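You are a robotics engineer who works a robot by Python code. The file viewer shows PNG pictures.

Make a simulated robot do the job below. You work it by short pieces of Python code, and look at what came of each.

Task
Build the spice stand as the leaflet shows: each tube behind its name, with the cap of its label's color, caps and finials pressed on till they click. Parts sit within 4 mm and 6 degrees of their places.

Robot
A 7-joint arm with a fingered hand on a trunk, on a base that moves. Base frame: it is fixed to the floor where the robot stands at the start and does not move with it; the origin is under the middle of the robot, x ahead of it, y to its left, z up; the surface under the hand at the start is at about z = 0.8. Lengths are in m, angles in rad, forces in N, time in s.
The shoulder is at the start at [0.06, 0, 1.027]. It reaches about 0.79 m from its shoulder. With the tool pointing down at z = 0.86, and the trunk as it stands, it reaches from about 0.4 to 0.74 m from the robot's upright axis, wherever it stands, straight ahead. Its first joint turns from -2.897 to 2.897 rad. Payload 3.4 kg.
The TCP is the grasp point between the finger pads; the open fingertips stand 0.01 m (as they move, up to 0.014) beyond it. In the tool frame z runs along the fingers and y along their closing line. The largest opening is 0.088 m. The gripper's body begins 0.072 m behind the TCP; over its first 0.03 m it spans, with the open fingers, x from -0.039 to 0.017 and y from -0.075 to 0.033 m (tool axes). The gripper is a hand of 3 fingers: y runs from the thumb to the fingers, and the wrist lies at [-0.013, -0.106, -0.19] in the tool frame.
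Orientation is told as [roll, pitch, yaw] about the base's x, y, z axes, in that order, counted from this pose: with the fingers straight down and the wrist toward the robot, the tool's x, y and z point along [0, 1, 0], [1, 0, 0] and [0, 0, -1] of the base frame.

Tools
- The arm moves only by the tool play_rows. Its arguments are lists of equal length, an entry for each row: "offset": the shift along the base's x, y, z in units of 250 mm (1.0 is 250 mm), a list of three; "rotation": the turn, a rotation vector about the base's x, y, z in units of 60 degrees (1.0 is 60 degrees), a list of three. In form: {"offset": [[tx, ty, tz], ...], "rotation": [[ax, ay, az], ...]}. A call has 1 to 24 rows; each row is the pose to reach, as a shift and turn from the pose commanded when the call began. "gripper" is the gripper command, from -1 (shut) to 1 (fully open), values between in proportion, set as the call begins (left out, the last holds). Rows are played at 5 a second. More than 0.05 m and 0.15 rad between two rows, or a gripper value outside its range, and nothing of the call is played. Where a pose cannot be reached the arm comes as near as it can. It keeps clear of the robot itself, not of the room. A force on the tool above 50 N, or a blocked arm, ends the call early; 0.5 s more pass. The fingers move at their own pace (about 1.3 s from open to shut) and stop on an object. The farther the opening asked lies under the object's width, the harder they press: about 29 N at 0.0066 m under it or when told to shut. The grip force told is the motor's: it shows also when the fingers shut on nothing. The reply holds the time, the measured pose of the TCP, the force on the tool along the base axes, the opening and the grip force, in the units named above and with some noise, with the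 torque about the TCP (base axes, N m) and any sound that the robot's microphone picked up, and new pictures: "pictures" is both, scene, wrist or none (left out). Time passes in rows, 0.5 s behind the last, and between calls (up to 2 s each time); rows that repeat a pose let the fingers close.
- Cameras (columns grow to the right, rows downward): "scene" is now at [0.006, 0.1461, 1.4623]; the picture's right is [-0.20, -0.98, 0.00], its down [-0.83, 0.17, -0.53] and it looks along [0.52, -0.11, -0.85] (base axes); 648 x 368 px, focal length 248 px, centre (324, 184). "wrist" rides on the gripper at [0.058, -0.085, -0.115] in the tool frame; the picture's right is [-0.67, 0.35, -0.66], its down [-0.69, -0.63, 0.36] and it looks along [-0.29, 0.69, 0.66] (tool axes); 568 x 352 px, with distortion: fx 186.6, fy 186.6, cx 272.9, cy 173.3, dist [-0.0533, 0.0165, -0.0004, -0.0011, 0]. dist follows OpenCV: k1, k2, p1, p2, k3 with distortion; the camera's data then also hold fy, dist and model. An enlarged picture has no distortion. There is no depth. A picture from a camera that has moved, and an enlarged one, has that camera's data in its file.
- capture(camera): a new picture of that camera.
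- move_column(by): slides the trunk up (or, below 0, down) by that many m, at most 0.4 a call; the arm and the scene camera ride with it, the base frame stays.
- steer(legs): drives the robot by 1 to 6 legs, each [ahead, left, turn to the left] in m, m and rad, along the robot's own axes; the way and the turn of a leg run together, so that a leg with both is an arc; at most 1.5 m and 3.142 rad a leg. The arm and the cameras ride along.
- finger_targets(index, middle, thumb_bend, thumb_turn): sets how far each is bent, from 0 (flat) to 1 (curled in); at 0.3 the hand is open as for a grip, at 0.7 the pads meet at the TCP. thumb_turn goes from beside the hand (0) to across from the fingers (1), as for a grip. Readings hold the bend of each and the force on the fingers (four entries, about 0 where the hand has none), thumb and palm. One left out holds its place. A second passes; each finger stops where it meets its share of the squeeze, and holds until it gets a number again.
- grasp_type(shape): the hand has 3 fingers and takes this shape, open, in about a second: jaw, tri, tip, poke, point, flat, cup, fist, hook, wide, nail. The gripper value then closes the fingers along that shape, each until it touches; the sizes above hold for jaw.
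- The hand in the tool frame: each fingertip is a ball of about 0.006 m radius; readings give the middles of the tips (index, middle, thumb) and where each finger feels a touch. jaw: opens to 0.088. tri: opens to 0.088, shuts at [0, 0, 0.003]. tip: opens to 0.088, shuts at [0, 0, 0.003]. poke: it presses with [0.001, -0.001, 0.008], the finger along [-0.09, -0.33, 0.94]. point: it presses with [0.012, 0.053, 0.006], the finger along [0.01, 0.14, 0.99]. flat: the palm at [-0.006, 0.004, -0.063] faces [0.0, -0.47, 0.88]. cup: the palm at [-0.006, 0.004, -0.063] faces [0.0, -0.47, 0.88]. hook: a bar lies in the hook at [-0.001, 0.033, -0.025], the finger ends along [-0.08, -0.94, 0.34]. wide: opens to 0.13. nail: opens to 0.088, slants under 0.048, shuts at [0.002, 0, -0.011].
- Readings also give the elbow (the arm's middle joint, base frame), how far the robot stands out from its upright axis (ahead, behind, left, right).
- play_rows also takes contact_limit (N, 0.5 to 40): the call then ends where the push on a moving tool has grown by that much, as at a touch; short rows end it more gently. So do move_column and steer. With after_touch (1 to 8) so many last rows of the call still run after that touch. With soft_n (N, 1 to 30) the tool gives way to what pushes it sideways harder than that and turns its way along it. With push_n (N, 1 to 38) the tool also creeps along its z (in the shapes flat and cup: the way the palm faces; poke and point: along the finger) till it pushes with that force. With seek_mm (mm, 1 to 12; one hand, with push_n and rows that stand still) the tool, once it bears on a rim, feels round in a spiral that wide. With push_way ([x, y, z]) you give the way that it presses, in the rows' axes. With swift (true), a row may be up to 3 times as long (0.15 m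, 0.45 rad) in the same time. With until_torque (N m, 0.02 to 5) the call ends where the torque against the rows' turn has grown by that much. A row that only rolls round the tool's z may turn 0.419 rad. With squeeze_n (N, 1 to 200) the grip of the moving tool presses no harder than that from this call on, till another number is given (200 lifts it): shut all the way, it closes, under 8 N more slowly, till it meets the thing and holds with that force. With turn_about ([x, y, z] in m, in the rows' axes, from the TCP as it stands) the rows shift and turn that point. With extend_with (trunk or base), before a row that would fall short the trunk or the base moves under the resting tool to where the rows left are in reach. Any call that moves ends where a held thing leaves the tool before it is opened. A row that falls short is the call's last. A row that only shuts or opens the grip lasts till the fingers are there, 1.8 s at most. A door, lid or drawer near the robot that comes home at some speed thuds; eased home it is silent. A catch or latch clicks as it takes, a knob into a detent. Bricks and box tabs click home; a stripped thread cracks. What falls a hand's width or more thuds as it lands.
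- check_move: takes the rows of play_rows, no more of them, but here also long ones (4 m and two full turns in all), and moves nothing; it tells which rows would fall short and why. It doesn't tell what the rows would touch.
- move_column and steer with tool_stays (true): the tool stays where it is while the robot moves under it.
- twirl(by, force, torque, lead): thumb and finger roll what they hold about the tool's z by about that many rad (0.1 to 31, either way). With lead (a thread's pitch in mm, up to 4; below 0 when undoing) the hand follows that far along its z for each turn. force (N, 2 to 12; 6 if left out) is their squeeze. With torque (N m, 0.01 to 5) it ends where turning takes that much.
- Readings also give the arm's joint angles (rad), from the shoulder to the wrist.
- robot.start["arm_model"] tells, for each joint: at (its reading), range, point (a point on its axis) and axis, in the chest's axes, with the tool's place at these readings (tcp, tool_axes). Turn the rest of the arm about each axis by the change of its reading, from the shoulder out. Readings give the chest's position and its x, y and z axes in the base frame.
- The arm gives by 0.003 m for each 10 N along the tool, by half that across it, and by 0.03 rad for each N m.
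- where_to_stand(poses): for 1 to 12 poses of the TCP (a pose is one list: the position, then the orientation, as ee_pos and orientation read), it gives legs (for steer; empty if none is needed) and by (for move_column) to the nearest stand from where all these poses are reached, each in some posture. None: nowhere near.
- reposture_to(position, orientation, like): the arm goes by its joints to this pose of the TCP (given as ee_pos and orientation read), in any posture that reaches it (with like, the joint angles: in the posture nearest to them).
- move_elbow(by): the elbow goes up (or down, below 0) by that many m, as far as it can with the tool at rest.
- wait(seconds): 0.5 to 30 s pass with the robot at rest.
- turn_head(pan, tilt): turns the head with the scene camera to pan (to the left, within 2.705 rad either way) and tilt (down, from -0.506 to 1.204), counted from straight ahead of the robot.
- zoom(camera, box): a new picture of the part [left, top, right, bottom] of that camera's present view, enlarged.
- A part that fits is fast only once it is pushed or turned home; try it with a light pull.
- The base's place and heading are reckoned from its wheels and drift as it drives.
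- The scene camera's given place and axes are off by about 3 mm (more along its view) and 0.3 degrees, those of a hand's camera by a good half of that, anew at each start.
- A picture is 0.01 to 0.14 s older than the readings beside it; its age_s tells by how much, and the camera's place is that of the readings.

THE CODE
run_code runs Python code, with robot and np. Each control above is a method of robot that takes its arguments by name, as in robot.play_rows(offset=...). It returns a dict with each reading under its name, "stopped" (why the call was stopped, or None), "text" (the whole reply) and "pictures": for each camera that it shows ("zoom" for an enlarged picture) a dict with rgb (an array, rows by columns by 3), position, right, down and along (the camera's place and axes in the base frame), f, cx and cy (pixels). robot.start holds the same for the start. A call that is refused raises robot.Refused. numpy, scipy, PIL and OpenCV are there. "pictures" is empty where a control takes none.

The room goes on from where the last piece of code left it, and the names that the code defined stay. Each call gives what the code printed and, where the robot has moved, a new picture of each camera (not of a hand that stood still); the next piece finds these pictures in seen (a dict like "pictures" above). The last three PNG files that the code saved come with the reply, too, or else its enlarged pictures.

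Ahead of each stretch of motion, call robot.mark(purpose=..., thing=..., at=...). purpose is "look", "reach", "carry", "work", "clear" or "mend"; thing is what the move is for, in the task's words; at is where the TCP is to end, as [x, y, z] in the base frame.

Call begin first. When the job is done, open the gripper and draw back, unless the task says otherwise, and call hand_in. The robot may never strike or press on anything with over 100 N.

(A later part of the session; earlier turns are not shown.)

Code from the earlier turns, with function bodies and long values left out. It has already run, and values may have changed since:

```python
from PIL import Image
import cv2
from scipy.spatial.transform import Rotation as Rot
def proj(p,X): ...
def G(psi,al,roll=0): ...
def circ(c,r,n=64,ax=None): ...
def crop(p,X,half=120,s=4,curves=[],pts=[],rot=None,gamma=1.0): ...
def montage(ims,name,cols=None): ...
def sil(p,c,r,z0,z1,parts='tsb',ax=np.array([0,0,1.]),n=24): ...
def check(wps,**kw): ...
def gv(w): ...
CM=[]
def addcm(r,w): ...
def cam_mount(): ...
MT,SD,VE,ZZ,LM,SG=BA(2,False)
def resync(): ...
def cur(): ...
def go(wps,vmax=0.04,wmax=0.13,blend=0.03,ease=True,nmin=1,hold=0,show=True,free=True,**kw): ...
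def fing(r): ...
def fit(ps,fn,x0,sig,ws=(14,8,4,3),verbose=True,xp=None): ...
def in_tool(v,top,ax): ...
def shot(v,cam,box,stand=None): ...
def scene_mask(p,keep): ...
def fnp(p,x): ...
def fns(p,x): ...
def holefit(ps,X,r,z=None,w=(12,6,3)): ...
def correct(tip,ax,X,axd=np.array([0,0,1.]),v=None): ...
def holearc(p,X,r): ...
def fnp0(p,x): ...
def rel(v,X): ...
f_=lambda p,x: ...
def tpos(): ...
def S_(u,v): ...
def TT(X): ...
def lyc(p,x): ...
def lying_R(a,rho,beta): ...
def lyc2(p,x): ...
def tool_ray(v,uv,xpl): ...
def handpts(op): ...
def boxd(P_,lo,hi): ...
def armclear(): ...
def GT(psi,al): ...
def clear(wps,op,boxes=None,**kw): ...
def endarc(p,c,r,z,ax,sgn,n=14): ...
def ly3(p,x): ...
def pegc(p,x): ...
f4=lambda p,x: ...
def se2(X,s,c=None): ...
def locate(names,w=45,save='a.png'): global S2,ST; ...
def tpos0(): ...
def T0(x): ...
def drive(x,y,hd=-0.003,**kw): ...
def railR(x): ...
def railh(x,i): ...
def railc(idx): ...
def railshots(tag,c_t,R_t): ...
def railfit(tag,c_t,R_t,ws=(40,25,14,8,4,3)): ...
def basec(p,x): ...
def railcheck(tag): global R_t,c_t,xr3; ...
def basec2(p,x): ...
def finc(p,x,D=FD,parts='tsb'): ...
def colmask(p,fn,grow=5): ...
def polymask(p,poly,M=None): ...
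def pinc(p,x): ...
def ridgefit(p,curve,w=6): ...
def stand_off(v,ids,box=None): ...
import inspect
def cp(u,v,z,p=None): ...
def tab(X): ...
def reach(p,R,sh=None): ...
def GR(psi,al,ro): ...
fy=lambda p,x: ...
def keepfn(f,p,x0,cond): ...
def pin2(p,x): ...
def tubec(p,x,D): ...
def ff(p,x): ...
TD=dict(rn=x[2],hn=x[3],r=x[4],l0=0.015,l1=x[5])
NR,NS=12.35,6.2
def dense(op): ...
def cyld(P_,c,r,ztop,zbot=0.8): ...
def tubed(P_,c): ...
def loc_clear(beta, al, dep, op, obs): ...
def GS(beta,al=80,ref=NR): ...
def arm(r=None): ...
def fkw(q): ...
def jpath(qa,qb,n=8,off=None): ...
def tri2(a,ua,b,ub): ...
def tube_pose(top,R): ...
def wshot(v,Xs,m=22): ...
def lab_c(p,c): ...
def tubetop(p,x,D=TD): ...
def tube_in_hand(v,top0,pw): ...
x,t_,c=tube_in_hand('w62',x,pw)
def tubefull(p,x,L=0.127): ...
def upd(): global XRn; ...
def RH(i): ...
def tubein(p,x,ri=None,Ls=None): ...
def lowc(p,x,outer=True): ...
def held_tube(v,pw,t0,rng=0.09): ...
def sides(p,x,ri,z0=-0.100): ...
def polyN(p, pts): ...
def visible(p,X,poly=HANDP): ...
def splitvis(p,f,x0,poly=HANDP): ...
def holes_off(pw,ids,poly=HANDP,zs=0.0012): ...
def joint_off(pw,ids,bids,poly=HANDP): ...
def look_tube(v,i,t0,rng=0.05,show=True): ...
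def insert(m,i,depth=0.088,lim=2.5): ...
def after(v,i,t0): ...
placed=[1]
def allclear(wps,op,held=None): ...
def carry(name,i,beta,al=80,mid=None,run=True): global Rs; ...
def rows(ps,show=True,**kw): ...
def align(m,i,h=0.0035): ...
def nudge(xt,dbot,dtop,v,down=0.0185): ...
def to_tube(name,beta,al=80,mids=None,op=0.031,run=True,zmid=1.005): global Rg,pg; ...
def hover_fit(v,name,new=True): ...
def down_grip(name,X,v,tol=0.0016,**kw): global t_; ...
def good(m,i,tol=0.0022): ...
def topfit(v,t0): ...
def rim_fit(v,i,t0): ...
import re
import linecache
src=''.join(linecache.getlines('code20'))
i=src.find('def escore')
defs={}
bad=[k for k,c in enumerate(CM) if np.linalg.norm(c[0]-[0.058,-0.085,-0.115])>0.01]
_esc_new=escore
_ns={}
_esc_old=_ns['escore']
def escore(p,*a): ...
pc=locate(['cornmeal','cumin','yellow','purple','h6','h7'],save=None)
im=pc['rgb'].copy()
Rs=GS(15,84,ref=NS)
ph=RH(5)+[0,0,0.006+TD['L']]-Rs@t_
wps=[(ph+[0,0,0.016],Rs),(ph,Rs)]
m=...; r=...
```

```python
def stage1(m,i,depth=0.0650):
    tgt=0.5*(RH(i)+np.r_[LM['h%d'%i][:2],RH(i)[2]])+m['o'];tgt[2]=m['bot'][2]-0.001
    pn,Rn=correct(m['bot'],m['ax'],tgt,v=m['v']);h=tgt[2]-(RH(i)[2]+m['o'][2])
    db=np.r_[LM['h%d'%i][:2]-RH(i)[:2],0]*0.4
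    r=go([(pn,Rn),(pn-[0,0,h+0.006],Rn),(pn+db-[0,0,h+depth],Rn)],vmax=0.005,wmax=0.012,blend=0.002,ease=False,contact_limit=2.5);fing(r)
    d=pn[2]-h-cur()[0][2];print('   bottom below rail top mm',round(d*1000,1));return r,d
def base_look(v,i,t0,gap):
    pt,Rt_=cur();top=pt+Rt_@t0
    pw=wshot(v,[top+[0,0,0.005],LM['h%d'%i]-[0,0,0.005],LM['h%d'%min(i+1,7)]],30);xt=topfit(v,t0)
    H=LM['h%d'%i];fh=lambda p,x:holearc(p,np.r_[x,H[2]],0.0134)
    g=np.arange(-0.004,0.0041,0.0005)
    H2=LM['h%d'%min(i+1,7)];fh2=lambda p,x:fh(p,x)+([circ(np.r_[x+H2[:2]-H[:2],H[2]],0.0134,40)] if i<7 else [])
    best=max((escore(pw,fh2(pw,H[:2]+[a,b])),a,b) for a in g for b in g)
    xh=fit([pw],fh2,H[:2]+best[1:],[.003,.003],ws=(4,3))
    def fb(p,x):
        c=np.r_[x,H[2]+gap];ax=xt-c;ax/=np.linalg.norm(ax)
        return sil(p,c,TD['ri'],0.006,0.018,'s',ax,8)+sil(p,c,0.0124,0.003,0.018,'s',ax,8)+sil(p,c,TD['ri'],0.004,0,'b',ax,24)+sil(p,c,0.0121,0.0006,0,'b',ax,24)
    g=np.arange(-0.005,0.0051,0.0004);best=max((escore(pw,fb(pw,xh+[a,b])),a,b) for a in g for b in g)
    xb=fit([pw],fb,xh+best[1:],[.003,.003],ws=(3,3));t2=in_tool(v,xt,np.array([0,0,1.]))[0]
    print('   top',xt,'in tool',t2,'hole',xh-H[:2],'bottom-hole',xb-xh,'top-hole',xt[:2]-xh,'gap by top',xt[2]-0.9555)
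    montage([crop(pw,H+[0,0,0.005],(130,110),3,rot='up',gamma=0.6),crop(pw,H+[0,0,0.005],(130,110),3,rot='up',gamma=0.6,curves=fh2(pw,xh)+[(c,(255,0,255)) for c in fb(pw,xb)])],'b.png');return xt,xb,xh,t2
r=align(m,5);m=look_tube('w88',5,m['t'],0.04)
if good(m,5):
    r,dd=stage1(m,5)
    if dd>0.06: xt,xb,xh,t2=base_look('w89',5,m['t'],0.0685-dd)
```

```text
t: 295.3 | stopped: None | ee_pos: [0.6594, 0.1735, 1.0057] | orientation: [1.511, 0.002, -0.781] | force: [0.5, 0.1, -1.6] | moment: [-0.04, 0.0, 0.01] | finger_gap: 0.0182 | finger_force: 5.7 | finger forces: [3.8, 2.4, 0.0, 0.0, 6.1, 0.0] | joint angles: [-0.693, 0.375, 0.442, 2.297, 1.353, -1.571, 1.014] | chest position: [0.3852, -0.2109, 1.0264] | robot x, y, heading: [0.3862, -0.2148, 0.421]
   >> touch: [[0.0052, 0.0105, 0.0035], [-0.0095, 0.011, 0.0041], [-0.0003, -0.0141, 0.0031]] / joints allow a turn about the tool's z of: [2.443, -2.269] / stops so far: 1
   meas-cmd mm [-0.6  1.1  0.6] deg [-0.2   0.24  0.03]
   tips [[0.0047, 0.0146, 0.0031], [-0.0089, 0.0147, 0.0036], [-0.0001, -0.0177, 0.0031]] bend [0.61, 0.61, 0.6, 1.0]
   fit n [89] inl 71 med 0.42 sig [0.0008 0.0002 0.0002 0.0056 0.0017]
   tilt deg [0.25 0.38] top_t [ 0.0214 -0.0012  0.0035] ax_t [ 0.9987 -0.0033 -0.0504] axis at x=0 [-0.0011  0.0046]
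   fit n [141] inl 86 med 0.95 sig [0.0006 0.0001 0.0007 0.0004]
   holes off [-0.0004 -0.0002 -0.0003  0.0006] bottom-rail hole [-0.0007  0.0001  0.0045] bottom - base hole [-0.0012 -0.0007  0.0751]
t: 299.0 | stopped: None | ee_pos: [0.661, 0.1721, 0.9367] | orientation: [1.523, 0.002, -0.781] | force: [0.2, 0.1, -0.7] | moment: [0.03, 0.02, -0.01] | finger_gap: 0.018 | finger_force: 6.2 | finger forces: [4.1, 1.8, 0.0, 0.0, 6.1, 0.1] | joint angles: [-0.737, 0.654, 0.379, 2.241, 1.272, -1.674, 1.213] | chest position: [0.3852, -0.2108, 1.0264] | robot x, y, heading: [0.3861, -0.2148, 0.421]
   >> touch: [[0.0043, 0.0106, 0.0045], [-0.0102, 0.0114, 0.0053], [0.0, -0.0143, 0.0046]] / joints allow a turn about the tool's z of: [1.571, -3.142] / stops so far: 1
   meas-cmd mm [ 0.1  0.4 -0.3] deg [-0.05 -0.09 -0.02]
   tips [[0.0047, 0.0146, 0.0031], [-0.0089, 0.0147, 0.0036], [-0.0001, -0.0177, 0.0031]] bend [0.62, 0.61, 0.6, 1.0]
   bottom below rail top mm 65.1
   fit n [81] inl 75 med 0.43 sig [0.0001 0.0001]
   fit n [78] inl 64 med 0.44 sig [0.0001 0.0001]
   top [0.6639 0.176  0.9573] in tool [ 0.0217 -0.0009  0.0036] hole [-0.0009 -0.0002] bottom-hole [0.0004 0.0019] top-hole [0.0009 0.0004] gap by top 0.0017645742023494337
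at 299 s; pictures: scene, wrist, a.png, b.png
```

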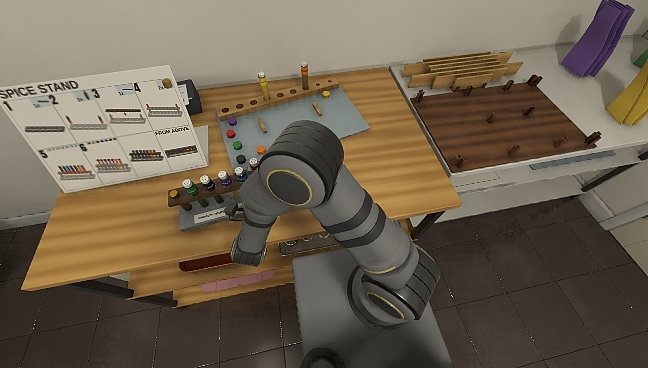

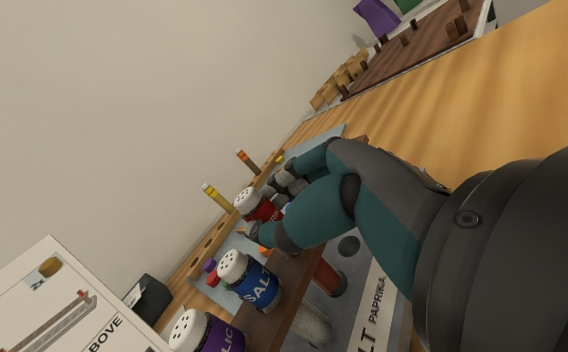

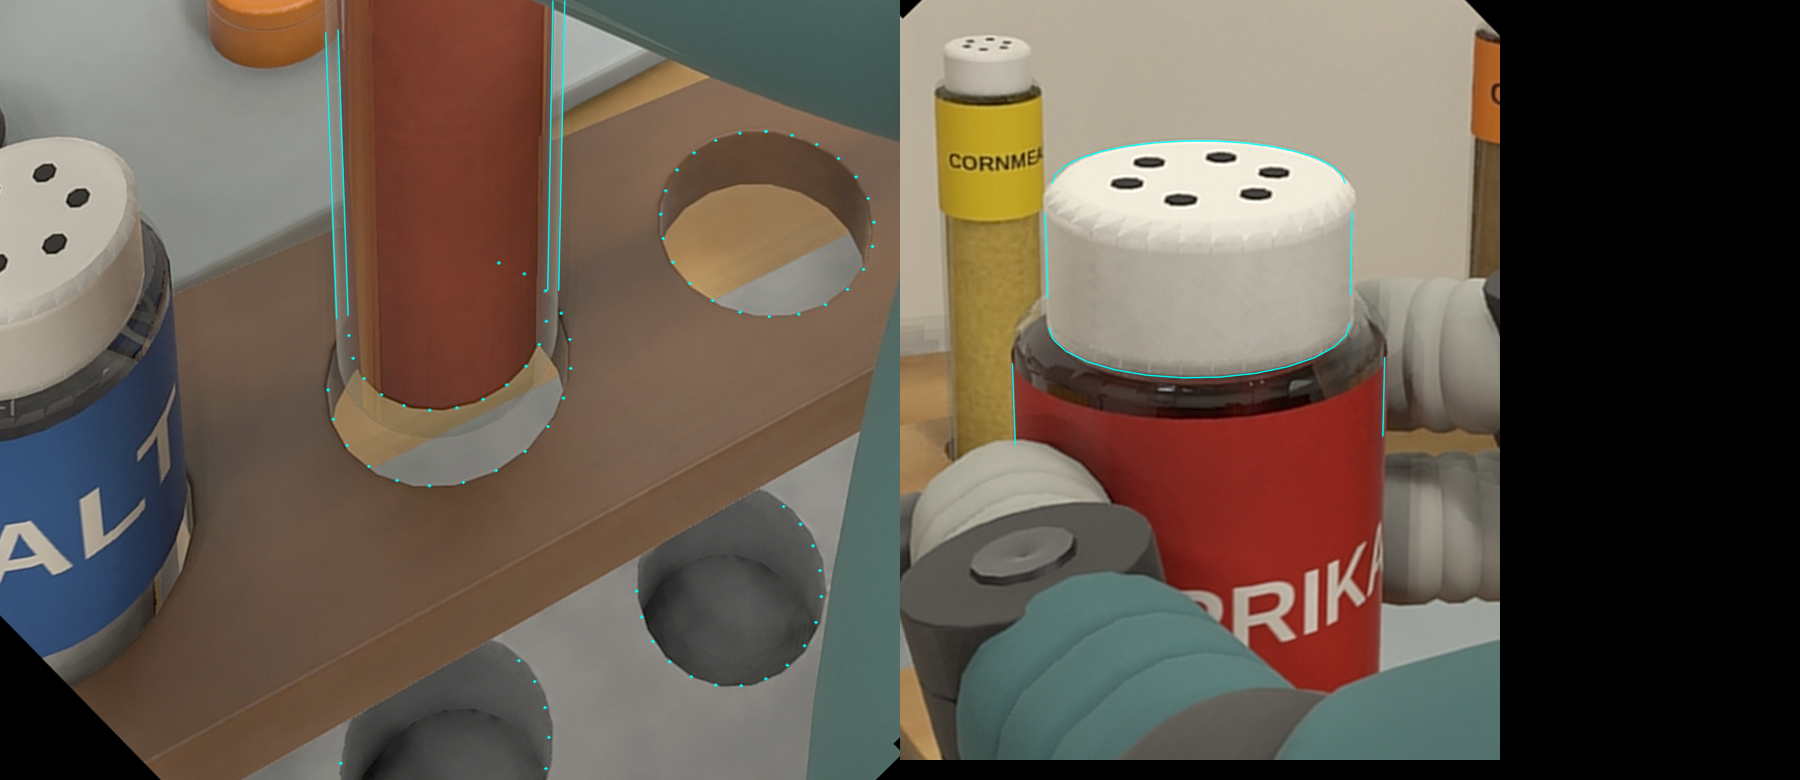

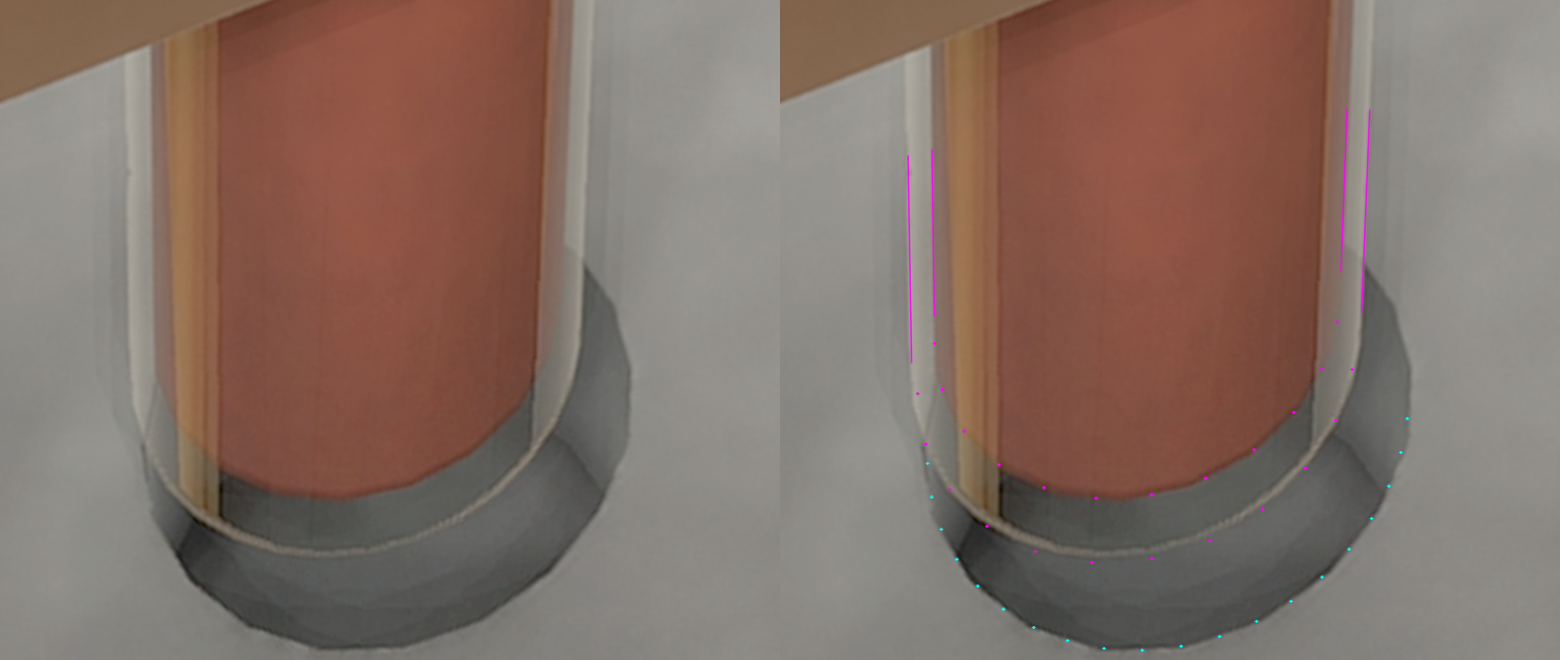

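```python
r=nudge(xt,np.array([-0.0009,-0.0019]),np.array([-0.0006,-0.0004]),'w89',down=0.022)
xt=after('w90',5,t2)
```

```text
t: 301.4 | stopped: stopped in row 7: the force on the tool changed by as much as was asked; the commanded pose now lies on the row's line, as far along as the tool got | ee_pos: [0.6609, 0.1713, 0.9166] | orientation: [1.52, -0.008, -0.78] | force: [0.0, -0.1, -0.7] | moment: [-0.02, -0.01, 0.03] | finger_gap: 0.0177 | finger_force: 6.2 | finger forces: [3.7, 2.6, 0.0, 0.0, 6.4, 0.0] | joint angles: [-0.75, 0.73, 0.361, 2.217, 1.257, -1.693, 1.248] | chest position: [0.3852, -0.2109, 1.0264] | robot x, y, heading: [0.3861, -0.2148, 0.421]
   >> touch: [[0.0052, 0.011, 0.0042], [-0.0091, 0.011, 0.0049], [0.0004, -0.0144, 0.0035]] / joints allow a turn about the tool's z of: [1.571, -1.047] / stops so far: 1 / stopped in row 7: the force on the tool changed by as much as was asked; the commanded pose now lies on the row's line, as far along as the tool got
   meas-cmd mm [ 0.7 -0.1  1.7] deg [ 0.04 -0.34  0.04]
   tips [[0.0047, 0.0146, 0.0031], [-0.0091, 0.0152, 0.004], [-0.0001, -0.0177, 0.0031]] bend [0.62, 0.61, 0.61, 1.0]
   went down 20.3
   top [0.6638 0.1751 0.9384] top - hole [-0.0002 -0.0008  0.1158] in tool [ 0.022  -0.001   0.0035]
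at 301 s; pictures: scene, wrist, a.png
```

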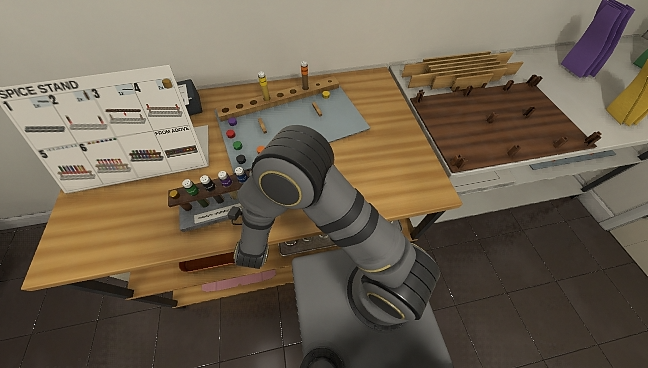

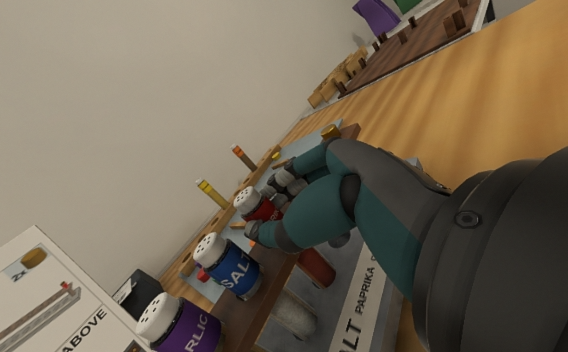

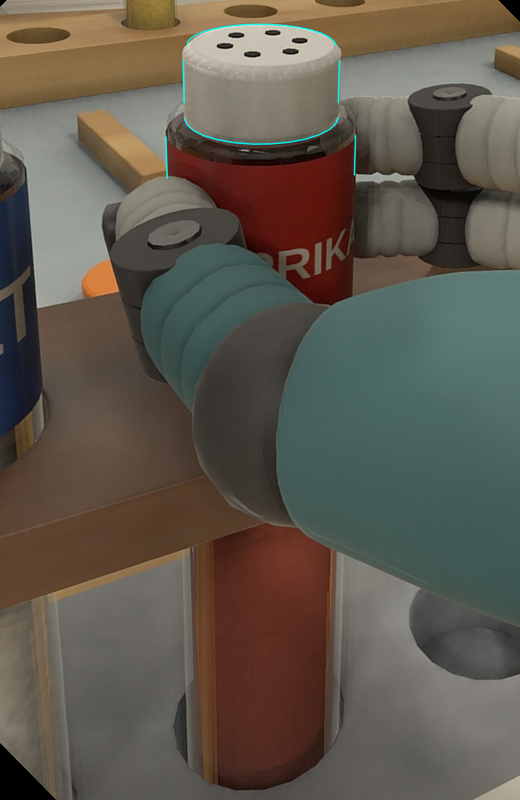

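```python
placed.append(5);AXT=np.array([0,-0.0008,0.0024])
exec(inspect.getsource(down_grip).replace('e=c-[0,-0.0004,0.0028]','e=c-[0,-0.0008,0.0024]'))
print([ (b,round(reach(tube_pose(LM['cornmeal'],GS(b,84)),GS(b,84)),4)) for b in (12,15,18,21)],[(b,round(reach(tube_pose(LM['cumin'],GS(b,al)),GS(b,al)),4)) for b in (0,6,12,20) for al in (84,)])
robot.mark(purpose='clear',thing='paprika tube',at=list(cur()[0]+[0,0,0.055]))
r=go([cur()],gripper=gv(0.033),free=False);fing(r)
Rg=GS(18,84);p,R=cur();Rm=Rot.from_matrix([R,Rg]).mean().as_matrix()
mids=[(T0([0.78,-0.135,1.025]),Rm),(T0([0.93,-0.165,1.02]),Rg)]
r=to_tube('cornmeal',18,84,mids=mids,op=0.032)
if cur()[0][2]>0.95: X=hover_fit('w91','cornmeal')
```

```text
[(12, np.float64(0.5698)), (15, np.float64(0.5651)), (18, np.float64(0.5611)), (21, np.float64(0.5579))] [(0, np.float64(0.5791)), (6, np.float64(0.5703)), (12, np.float64(0.5646)), (20, np.float64(0.5621))]
t: 302.8 | stopped: None | ee_pos: [0.6609, 0.1713, 0.917] | orientation: [1.519, -0.005, -0.781] | force: [-0.4, 0.2, -0.5] | moment: [0.01, 0.0, -0.01] | finger_gap: 0.0314 | finger_force: 0.0 | finger forces: [0.0, 0.0, 0.0, 0.0, 0.1, 0.1] | joint angles: [-0.75, 0.73, 0.361, 2.217, 1.257, -1.693, 1.25] | chest position: [0.3852, -0.2109, 1.0264] | robot x, y, heading: [0.3861, -0.2148, 0.421]
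   >> mean force: [0.13, -0.09, -0.14] / joints allow a turn about the tool's z of: [1.571, -1.047] / stops so far: 1
   meas-cmd mm [0.  0.  0.3] deg [ 0.07  0.06 -0.03]
   tips [[0.0044, 0.0234, 0.0038], [-0.0076, 0.0232, 0.0027], [-0.0002, -0.0239, 0.003]] bend [0.54, 0.55, 0.57, 1.0]
   clear mm {'h4': (4.9, 'thumb'), 'h5': (2.4, 'thumb'), 'cornmeal': (2.7, 'thumb')}
15 rows: every row is in reach
t: 306.3 | stopped: None | ee_pos: [1.034, 0.2912, 0.9605] | orientation: [1.465, 0.002, -0.626] | force: [-0.2, -0.4, -0.3] | moment: [0.01, 0.01, -0.04] | finger_gap: 0.0309 | finger_force: 0.0 | finger forces: [0.0, 0.0, 0.0, 0.0, 0.0, 0.0] | joint angles: [-0.309, 1.264, 0.122, 0.759, 0.906, -0.618, 0.618] | chest position: [0.3863, -0.211, 1.0272] | robot x, y, heading: [0.3861, -0.2148, 0.421]
   >> joints allow a turn about the tool's z of: [1.047, -0.873] / stops so far: 1
   meas-cmd mm [ 0.2 -0.5  0.7] deg [ 0.03  0.13 -0.31]
   elbow(table) [ 0.569 -0.275  1.075] links [[0.323, -0.354, 1.027], [0.568, -0.271, 1.074], [0.666, -0.234, 1.061], [0.841, -0.16, 0.97]]
   fit n [75] inl 64 med 0.4 sig [0.0004 0.0002 0.0006]
   off [ 0.0003 -0.0003 -0.0003] tracked [ 0.0005  0.0001 -0.0011] view-tracked [-0.0002 -0.0004  0.0009]
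at 306 s; pictures: scene, wrist, a.png
```

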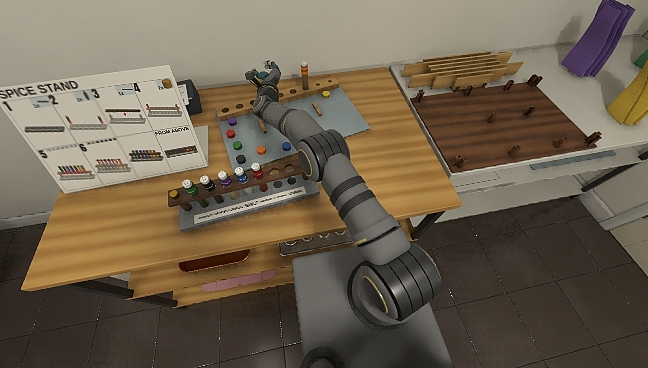

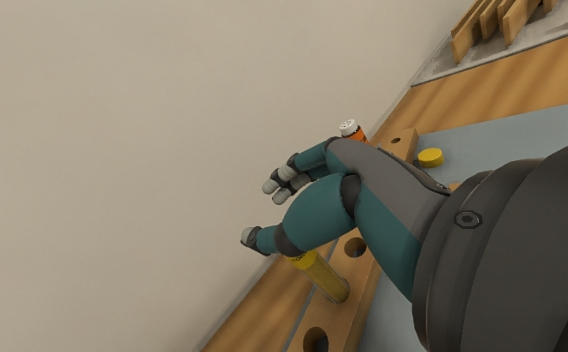

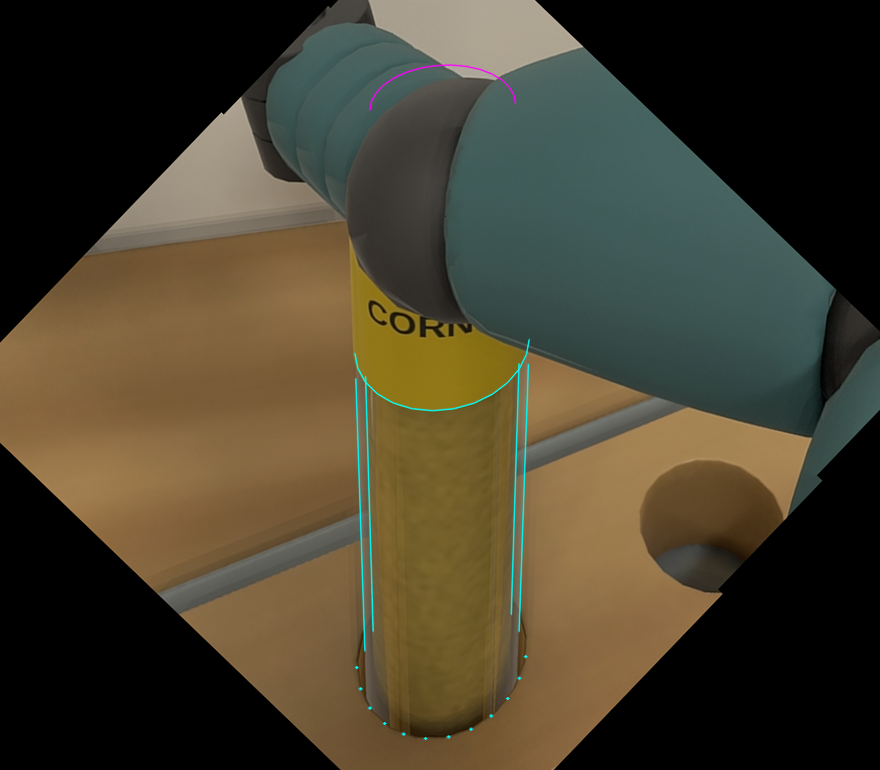

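```python
X=0.5*(X+LM['cornmeal']+[0,-0.0003,0.001])
ok=down_grip('cornmeal',X,'w92');print(ok)
if ok:
    r=carry('cornmeal',6,13,84)
    if abs(cur()[0][2]-1.01)<0.02: m=look_tube('w93',6,t_,0.09)
```

```text
t: 308.7 | stopped: None | ee_pos: [1.0325, 0.2927, 0.9177] | orientation: [1.465, 0.001, -0.617] | force: [0.1, -0.6, -0.2] | moment: [0.0, 0.0, 0.0] | finger_gap: 0.0309 | finger_force: 0.1 | finger forces: [0.1, 0.0, 0.0, 0.0, 0.1, 0.0] | joint angles: [-0.318, 1.395, 0.113, 0.658, 0.855, -0.621, 0.675] | chest position: [0.3863, -0.2109, 1.0272] | robot x, y, heading: [0.3861, -0.2148, 0.421]
   >> joints allow a turn about the tool's z of: [1.047, -0.524] / stops so far: 1
   meas-cmd mm [-0.1  1.8 -1.3] deg [0.02 0.07 0.24]
   elbow(table) [ 0.573 -0.269  1.039] links [[0.323, -0.354, 1.027], [0.571, -0.268, 1.039], [0.669, -0.232, 1.024], [0.842, -0.159, 0.927]]
   fit n [47] inl 40 med 0.42 sig [0.0006 0.0002 0.0003]
   top [1.0342 0.2941 0.9403] tool [ 0.0219 -0.0008 -0.0024] axis at x=0 [ 0.     -0.0008 -0.0001]
   trimmed [-0.0013 -0.0019  0.    ]
t: 310.7 | stopped: None | ee_pos: [1.033, 0.2907, 0.9174] | orientation: [1.465, 0.001, -0.617] | force: [-0.5, 0.1, -0.4] | moment: [-0.01, 0.0, 0.0] | finger_gap: 0.0186 | finger_force: 6.2 | finger forces: [4.4, 1.9, 0.1, 0.1, 6.3, 0.0] | joint angles: [-0.316, 1.377, 0.108, 0.691, 0.841, -0.628, 0.698] | chest position: [0.3863, -0.2109, 1.0272] | robot x, y, heading: [0.3861, -0.2148, 0.421]
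   >> mean force: [0.05, -0.05, -0.23] / touch: [[0.0044, 0.0117, 0.0038], [-0.0084, 0.0121, 0.004], [0.0001, -0.0127, 0.002]] / joints allow a turn about the tool's z of: [1.047, -0.698] / stops so far: 1
   meas-cmd mm [ 0.1  0.6 -0.5] deg [0.   0.08 0.07]
   tips [[0.0042, 0.0159, 0.0043], [-0.0092, 0.0171, 0.0027], [0.0005, -0.0169, 0.0036]] bend [0.6, 0.6, 0.62, 1.0]
True
   clear mm {'h5': (6.8, 'thumb'), 'finhR': (26.7, 'mid')}
16 rows: every row is in reach
t: 314.6 | stopped: None | ee_pos: [0.6829, 0.1324, 1.0076] | orientation: [1.462, 0.004, -0.816] | force: [0.7, 0.1, -1.0] | moment: [-0.02, 0.0, -0.02] | finger_gap: 0.0186 | finger_force: 6.1 | finger forces: [4.3, 1.8, 0.1, 0.0, 6.3, 0.0] | joint angles: [-0.634, 0.246, 0.412, 2.417, 1.37, -1.47, 1.0] | chest position: [0.3859, -0.2122, 1.0263] | robot x, y, heading: [0.3862, -0.2148, 0.421]
   >> touch: [[0.0049, 0.0125, 0.0046], [-0.009, 0.0121, 0.003], [-0.0005, -0.012, 0.0021]] / joints allow a turn about the tool's z of: [2.269, -1.396] / stops so far: 1
   meas-cmd mm [-1.1 -2.5 -0.1] deg [0.01 0.31 0.01]
   tips [[0.0042, 0.0159, 0.0043], [-0.0092, 0.0171, 0.0027], [0.0005, -0.0169, 0.0036]] bend [0.61, 0.6, 0.62, 1.0]
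   elbow(table) [ 0.388 -0.287  1.27 ] links [[0.323, -0.355, 1.027], [0.39, -0.289, 1.272], [0.424, -0.218, 1.201], [0.459, -0.122, 1.017]]
   fit n [88] inl 77 med 0.29 sig [0.0006 0.0001 0.0002 0.004  0.0012]
   tilt deg [0.16 0.26] top_t [ 0.0216 -0.0006 -0.0004] ax_t [ 0.9947 -0.0049 -0.103 ] axis at x=0 [-0.0005  0.0019]
   fit n [121] inl 74 med 0.8 sig [0.0005 0.0001 0.0007 0.0004]
   holes off [-0.0015  0.0001  0.0003  0.0005] bottom-rail hole [-0.0002 -0.0027  0.0056] bottom - base hole [-0.001  -0.0038  0.0762]
at 315 s; pictures: scene, wrist, b.png, a.png
```

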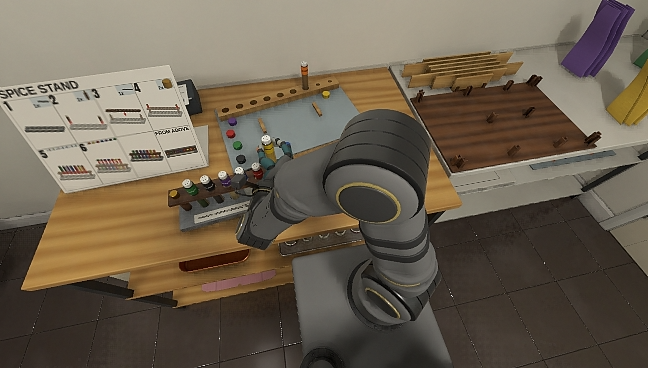

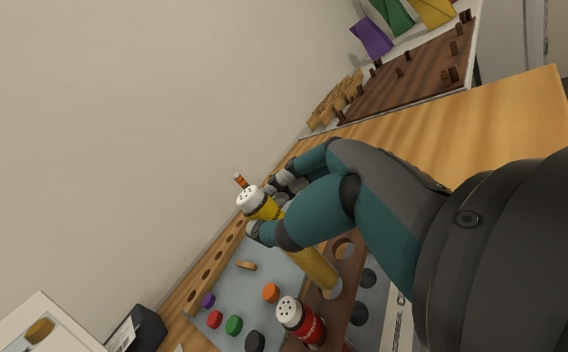

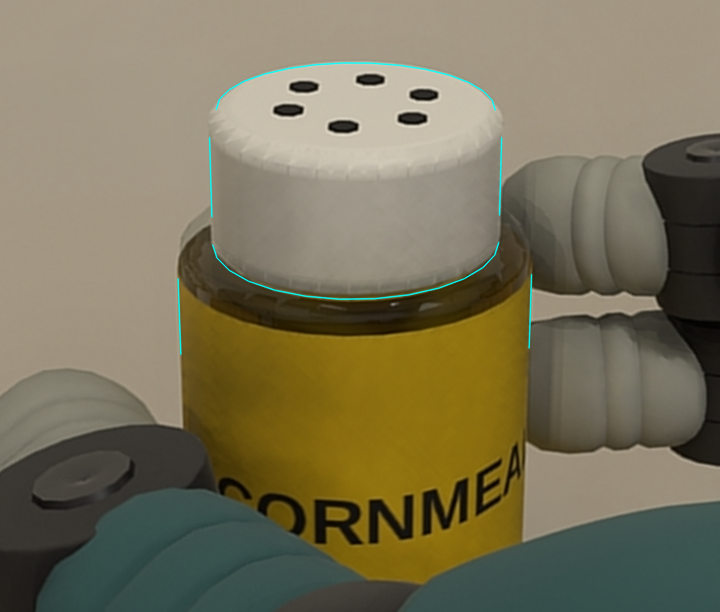

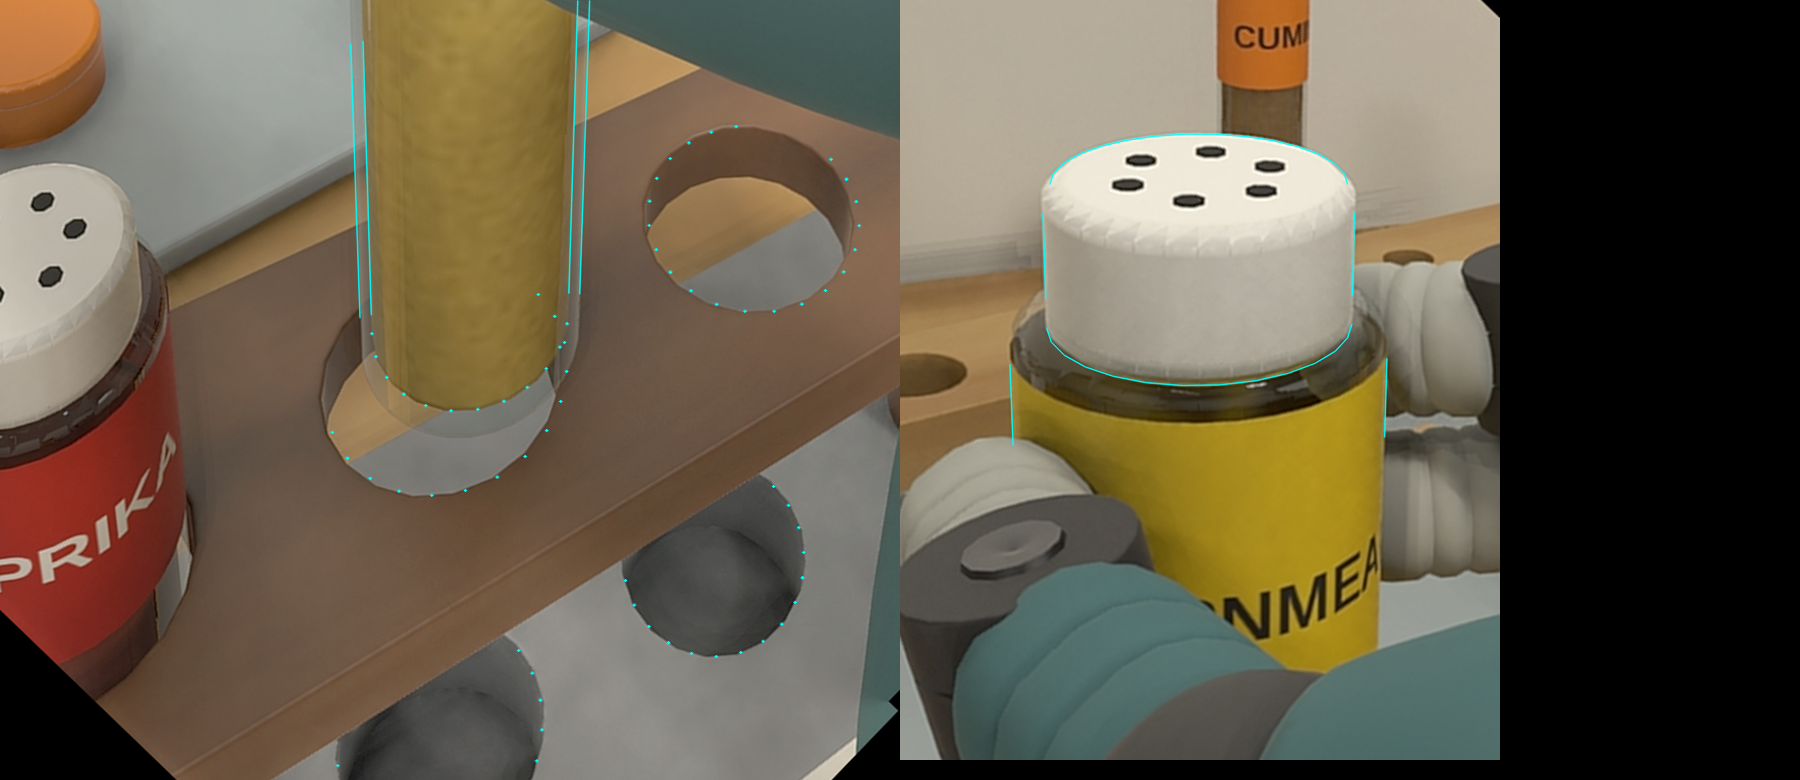

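```python
r=align(m,6);m=look_tube('w94',6,m['t'],0.04)
if good(m,6):
    r,dd=stage1(m,6)
    if dd>0.06: xt,xb,xh,t2=base_look('w95',6,m['t'],0.0678-dd)
```

```text
t: 315.5 | stopped: None | ee_pos: [0.6838, 0.1356, 1.0054] | orientation: [1.462, 0.002, -0.816] | force: [0.2, 0.2, -0.7] | moment: [0.02, 0.0, 0.0] | finger_gap: 0.0186 | finger_force: 5.9 | finger forces: [4.4, 1.9, 0.1, 0.0, 6.2, 0.0] | joint angles: [-0.637, 0.265, 0.412, 2.403, 1.367, -1.477, 1.002] | chest position: [0.3859, -0.2122, 1.0263] | robot x, y, heading: [0.3861, -0.2148, 0.421]
   >> touch: [[0.0052, 0.0115, 0.0037], [-0.0084, 0.0124, 0.0039], [-0.0003, -0.013, 0.0023]] / joints allow a turn about the tool's z of: [2.269, -1.571] / stops so far: 1
   meas-cmd mm [-0.1 -2.  -0.4] deg [-0.3   0.31 -0.06]
   tips [[0.0038, 0.016, 0.0049], [-0.0092, 0.0171, 0.0027], [0.0005, -0.0169, 0.0036]] bend [0.61, 0.6, 0.62, 1.0]
   fit n [91] inl 79 med 0.33 sig [0.0006 0.0001 0.0002 0.004  0.0012]
   tilt deg [0.14 0.3 ] top_t [ 0.0217 -0.0006 -0.0004] ax_t [ 0.9947 -0.005  -0.1024] axis at x=0 [-0.0005  0.0018]
   fit n [118] inl 73 med 0.76 sig [0.0005 0.0001 0.0007 0.0005]
   holes off [-0.0006 -0.0015 -0.0002  0.0005] bottom-rail hole [0.0001 0.0004 0.0034] bottom - base hole [-0.0007 -0.0006  0.074 ]
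t: 318.8 | stopped: None | ee_pos: [0.6841, 0.1367, 0.9374] | orientation: [1.476, 0.004, -0.817] | force: [-0.1, -0.2, -0.7] | moment: [-0.02, -0.01, 0.0] | finger_gap: 0.0186 | finger_force: 6.0 | finger forces: [4.2, 2.0, 0.1, 0.1, 6.2, 0.0] | joint angles: [-0.672, 0.56, 0.358, 2.351, 1.272, -1.595, 1.216] | chest position: [0.3859, -0.2121, 1.0263] | robot x, y, heading: [0.3861, -0.2148, 0.421]
   >> touch: [[0.0053, 0.0115, 0.0045], [-0.0086, 0.0115, 0.0043], [-0.0001, -0.012, 0.0036]] / joints allow a turn about the tool's z of: [1.571, -0.524] / stops so far: 1
   meas-cmd mm [0.2 0.3 0.3] deg [ 0.12 -0.13 -0.07]
   tips [[0.0038, 0.016, 0.0049], [-0.0092, 0.0171, 0.0027], [0.0005, -0.0169, 0.0036]] bend [0.61, 0.6, 0.62, 1.0]
   bottom below rail top mm 64.9
   fit n [81] inl 74 med 0.55 sig [0.0001 0.0001]
   fit n [79] inl 51 med 0.94 sig [0.0001 0.0001]
   top [0.6868 0.1399 0.9593] in tool [0.0214 0.0001 0.001 ] hole [-0.0004  0.0001] bottom-hole [ 0.0008 -0.0007] top-hole [0.0017 0.001 ] gap by top 0.0037504775925361056
at 319 s; pictures: scene, wrist, a.png, b.png
```

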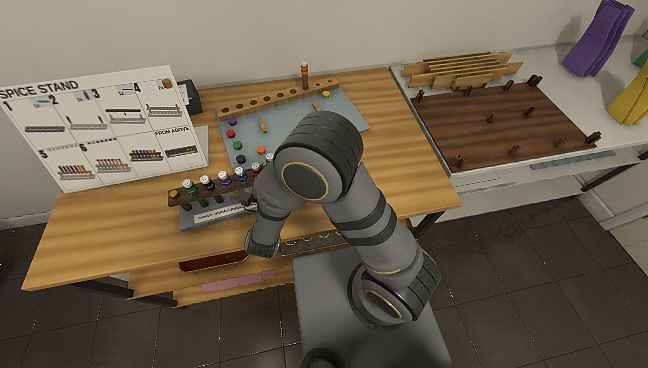

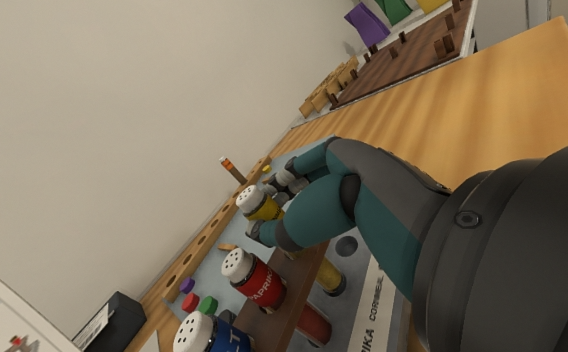

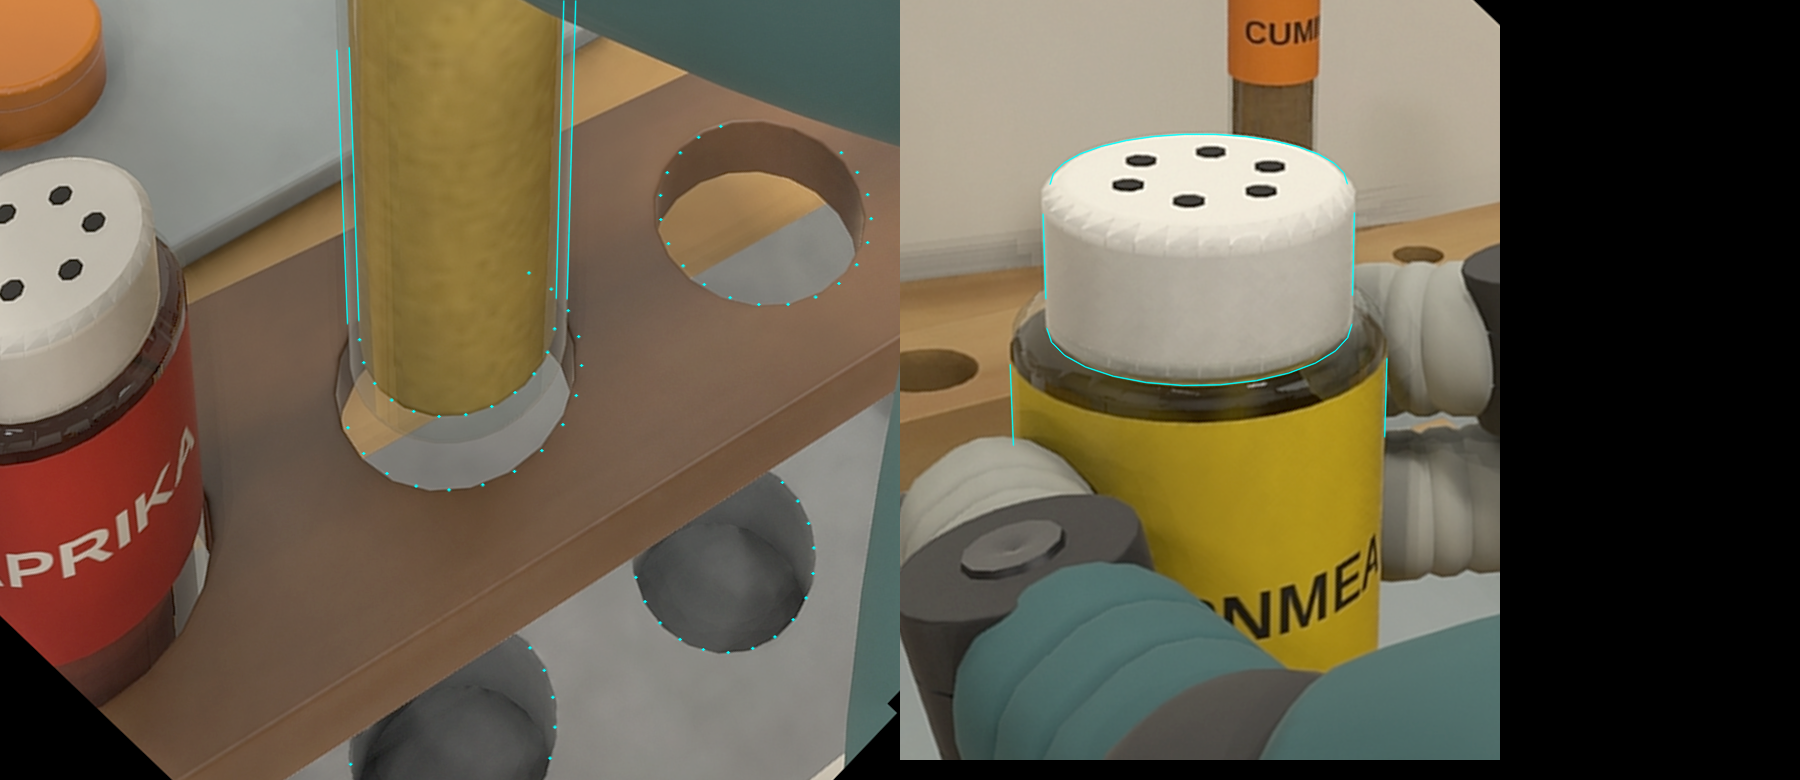

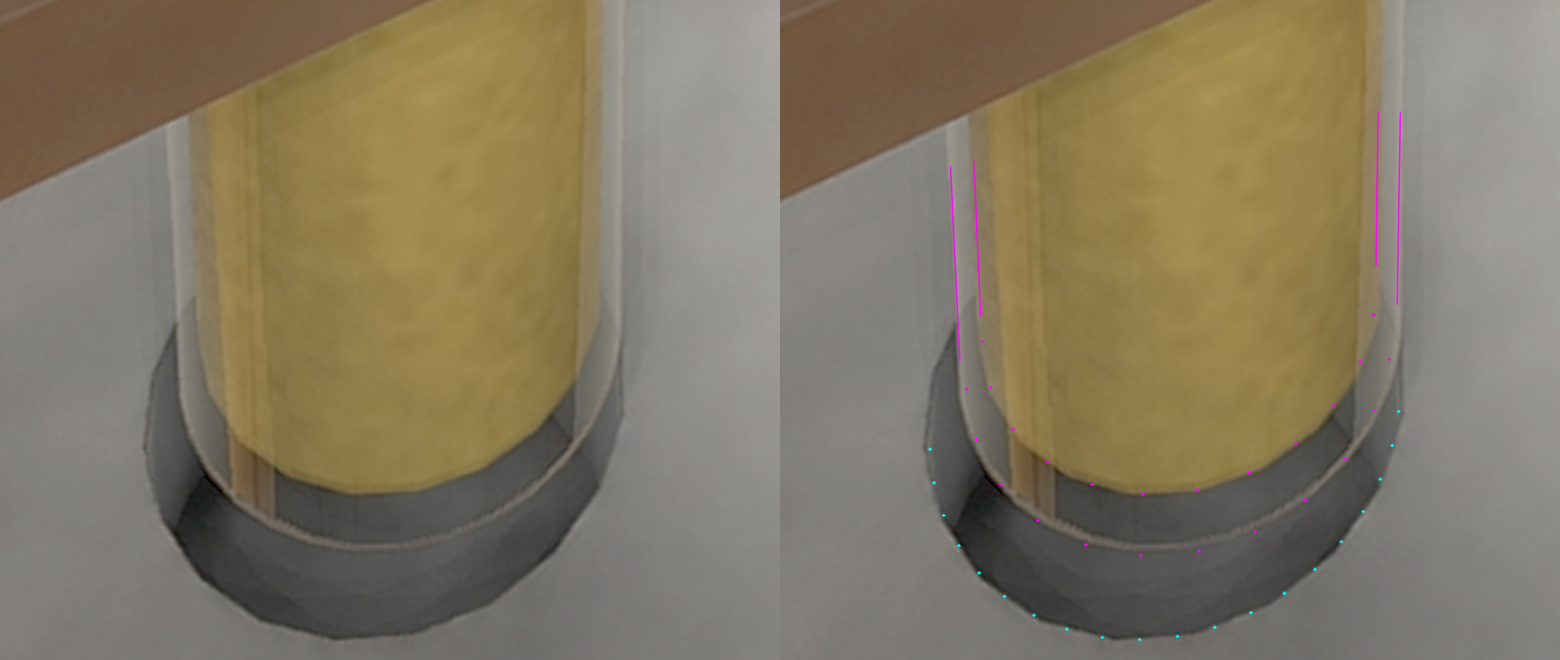

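```python
r=nudge(xt,np.array([-0.0007,0.0007]),np.array([-0.0011,-0.0006]),'w95',down=0.0225)
xt=after('w96',6,t2)
def loc2(beta,al,ro,dep,op,lift,obs):
    R=G(beta,al,ro);p=np.array([0,0,1-dep+lift])-R@AXT;p[2]=1-dep+lift;H,r_,lab=dense(op);W_=p+H@R.T
    return {k:round(float((f(W_)-r_).min()*1000),1) for k,f in obs.items()}
s7=dict(L=lambda P_:tubed(P_,[0,0.0429,1]),fR=lambda P_:cyld(P_,[0,-0.045],0.01,1-0.0305))
for al in (84,75):
  for ro in (0,-6):
    for b in (-4,2,8,15,30,45,60):
        print(al,ro,b,[loc2(b,al,ro,0.018,op,l,s7) for op,l in ((0.020,0),(0.028,0),(0.028,0.005))])
```

```text
t: 320.6 | stopped: None | ee_pos: [0.6833, 0.1373, 0.9177] | orientation: [1.481, 0.009, -0.818] | force: [0.4, -1.0, 1.0] | moment: [-0.02, -0.04, -0.02] | finger_gap: 0.0186 | finger_force: 6.4 | finger forces: [4.3, 2.0, 0.0, 0.1, 6.3, 0.0] | joint angles: [-0.688, 0.653, 0.339, 2.323, 1.253, -1.627, 1.279] | chest position: [0.3858, -0.2122, 1.0264] | robot x, y, heading: [0.3861, -0.2148, 0.421]
   >> touch: [[0.004, 0.0126, 0.0043], [-0.0092, 0.0124, 0.0038], [-0.0008, -0.012, 0.0039]] / joints allow a turn about the tool's z of: [1.571, -0.349] / stops so far: 1
   meas-cmd mm [0.2 0.7 1.4] deg [-0.08  0.11 -0.  ]
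   tips [[0.006, 0.0159, 0.0043], [-0.0092, 0.0171, 0.0027], [0.0005, -0.0169, 0.0036]] bend [0.61, 0.6, 0.62, 1.0]
   went down 22.1
   top [0.685  0.1391 0.9378] top - hole [-0.0006  0.0003  0.1152] in tool [ 0.0219 -0.0003  0.0004]
84 0 -4 [{'L': -0.6, 'fR': 1.4}, {'L': -3.2, 'fR': -0.8}, {'L': -3.2, 'fR': 1.8}]
84 0 2 [{'L': 2.2, 'fR': -1.1}, {'L': -0.5, 'fR': -3.6}, {'L': -0.5, 'fR': -0.1}]
84 0 8 [{'L': 4.6, 'fR': -3.7}, {'L': 1.8, 'fR': -5.8}, {'L': 1.8, 'fR': -1.3}]
84 0 15 [{'L': 6.9, 'fR': -6.7}, {'L': 3.9, 'fR': -7.2}, {'L': 3.9, 'fR': -2.3}]
84 0 30 [{'L': 10.1, 'fR': -7.9}, {'L': 7.4, 'fR': -7.9}, {'L': 7.4, 'fR': -2.9}]
84 0 45 [{'L': 13.4, 'fR': -7.9}, {'L': 11.9, 'fR': -7.9}, {'L': 11.9, 'fR': -2.9}]
84 0 60 [{'L': 17.4, 'fR': -7.5}, {'L': 17.1, 'fR': -6.9}, {'L': 17.1, 'fR': -2.5}]
84 -6 -4 [{'L': -3.1, 'fR': 4.3}, {'L': -6.0, 'fR': 2.4}, {'L': -6.0, 'fR': 4.5}]
84 -6 2 [{'L': -0.6, 'fR': 1.4}, {'L': -3.2, 'fR': -0.8}, {'L': -3.2, 'fR': 2.0}]
84 -6 8 [{'L': 2.2, 'fR': -1.1}, {'L': -0.5, 'fR': -3.5}, {'L': -0.5, 'fR': 0.2}]
84 -6 15 [{'L': 5.0, 'fR': -4.1}, {'L': 2.1, 'fR': -5.9}, {'L': 2.1, 'fR': -1.1}]
84 -6 30 [{'L': 9.0, 'fR': -7.5}, {'L': 5.9, 'fR': -7.5}, {'L': 5.9, 'fR': -2.5}]
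84 -6 45 [{'L': 12.0, 'fR': -7.6}, {'L': 10.0, 'fR': -7.5}, {'L': 10.0, 'fR': -2.5}]
84 -6 60 [{'L': 15.8, 'fR': -7.6}, {'L': 15.0, 'fR': -7.6}, {'L': 15.0, 'fR': -2.6}]
75 0 -4 [{'L': -0.8, 'fR': 2.7}, {'L': -3.4, 'fR': 0.6}, {'L': -3.4, 'fR': 3.4}]
75 0 2 [{'L': 1.9, 'fR': 0.1}, {'L': -0.7, 'fR': -2.3}, {'L': -0.7, 'fR': 1.4}]
75 0 8 [{'L': 4.4, 'fR': -2.2}, {'L': 1.7, 'fR': -4.3}, {'L': 1.7, 'fR': 0.3}]
75 0 15 [{'L': 6.8, 'fR': -4.3}, {'L': 3.9, 'fR': -5.0}, {'L': 3.9, 'fR': -0.1}]
75 0 30 [{'L': 10.1, 'fR': -4.8}, {'L': 7.4, 'fR': -4.8}, {'L': 7.4, 'fR': 0.2}]
75 0 45 [{'L': 13.4, 'fR': -4.3}, {'L': 11.9, 'fR': -4.1}, {'L': 11.9, 'fR': 0.8}]
75 0 60 [{'L': 17.4, 'fR': -1.6}, {'L': 17.1, 'fR': -1.0}, {'L': 17.1, 'fR': 3.5}]
75 -6 -4 [{'L': -3.3, 'fR': 5.6}, {'L': -6.2, 'fR': 3.9}, {'L': -6.2, 'fR': 6.4}]
75 -6 2 [{'L': -0.8, 'fR': 2.7}, {'L': -3.4, 'fR': 0.7}, {'L': -3.4, 'fR': 3.9}]
75 -6 8 [{'L': 2.0, 'fR': 0.2}, {'L': -0.7, 'fR': -2.0}, {'L': -0.7, 'fR': 2.0}]
75 -6 15 [{'L': 4.8, 'fR': -2.2}, {'L': 2.1, 'fR': -3.8}, {'L': 2.1, 'fR': 1.0}]
75 -6 30 [{'L': 9.1, 'fR': -4.0}, {'L': 6.0, 'fR': -4.1}, {'L': 6.0, 'fR': 0.8}]
75 -6 45 [{'L': 12.0, 'fR': -3.7}, {'L': 10.1, 'fR': -3.6}, {'L': 10.1, 'fR': 1.4}]
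75 -6 60 [{'L': 15.9, 'fR': -1.7}, {'L': 15.1, 'fR': -1.6}, {'L': 15.1, 'fR': 3.4}]
at 321 s; pictures: scene, wrist, a.png
```

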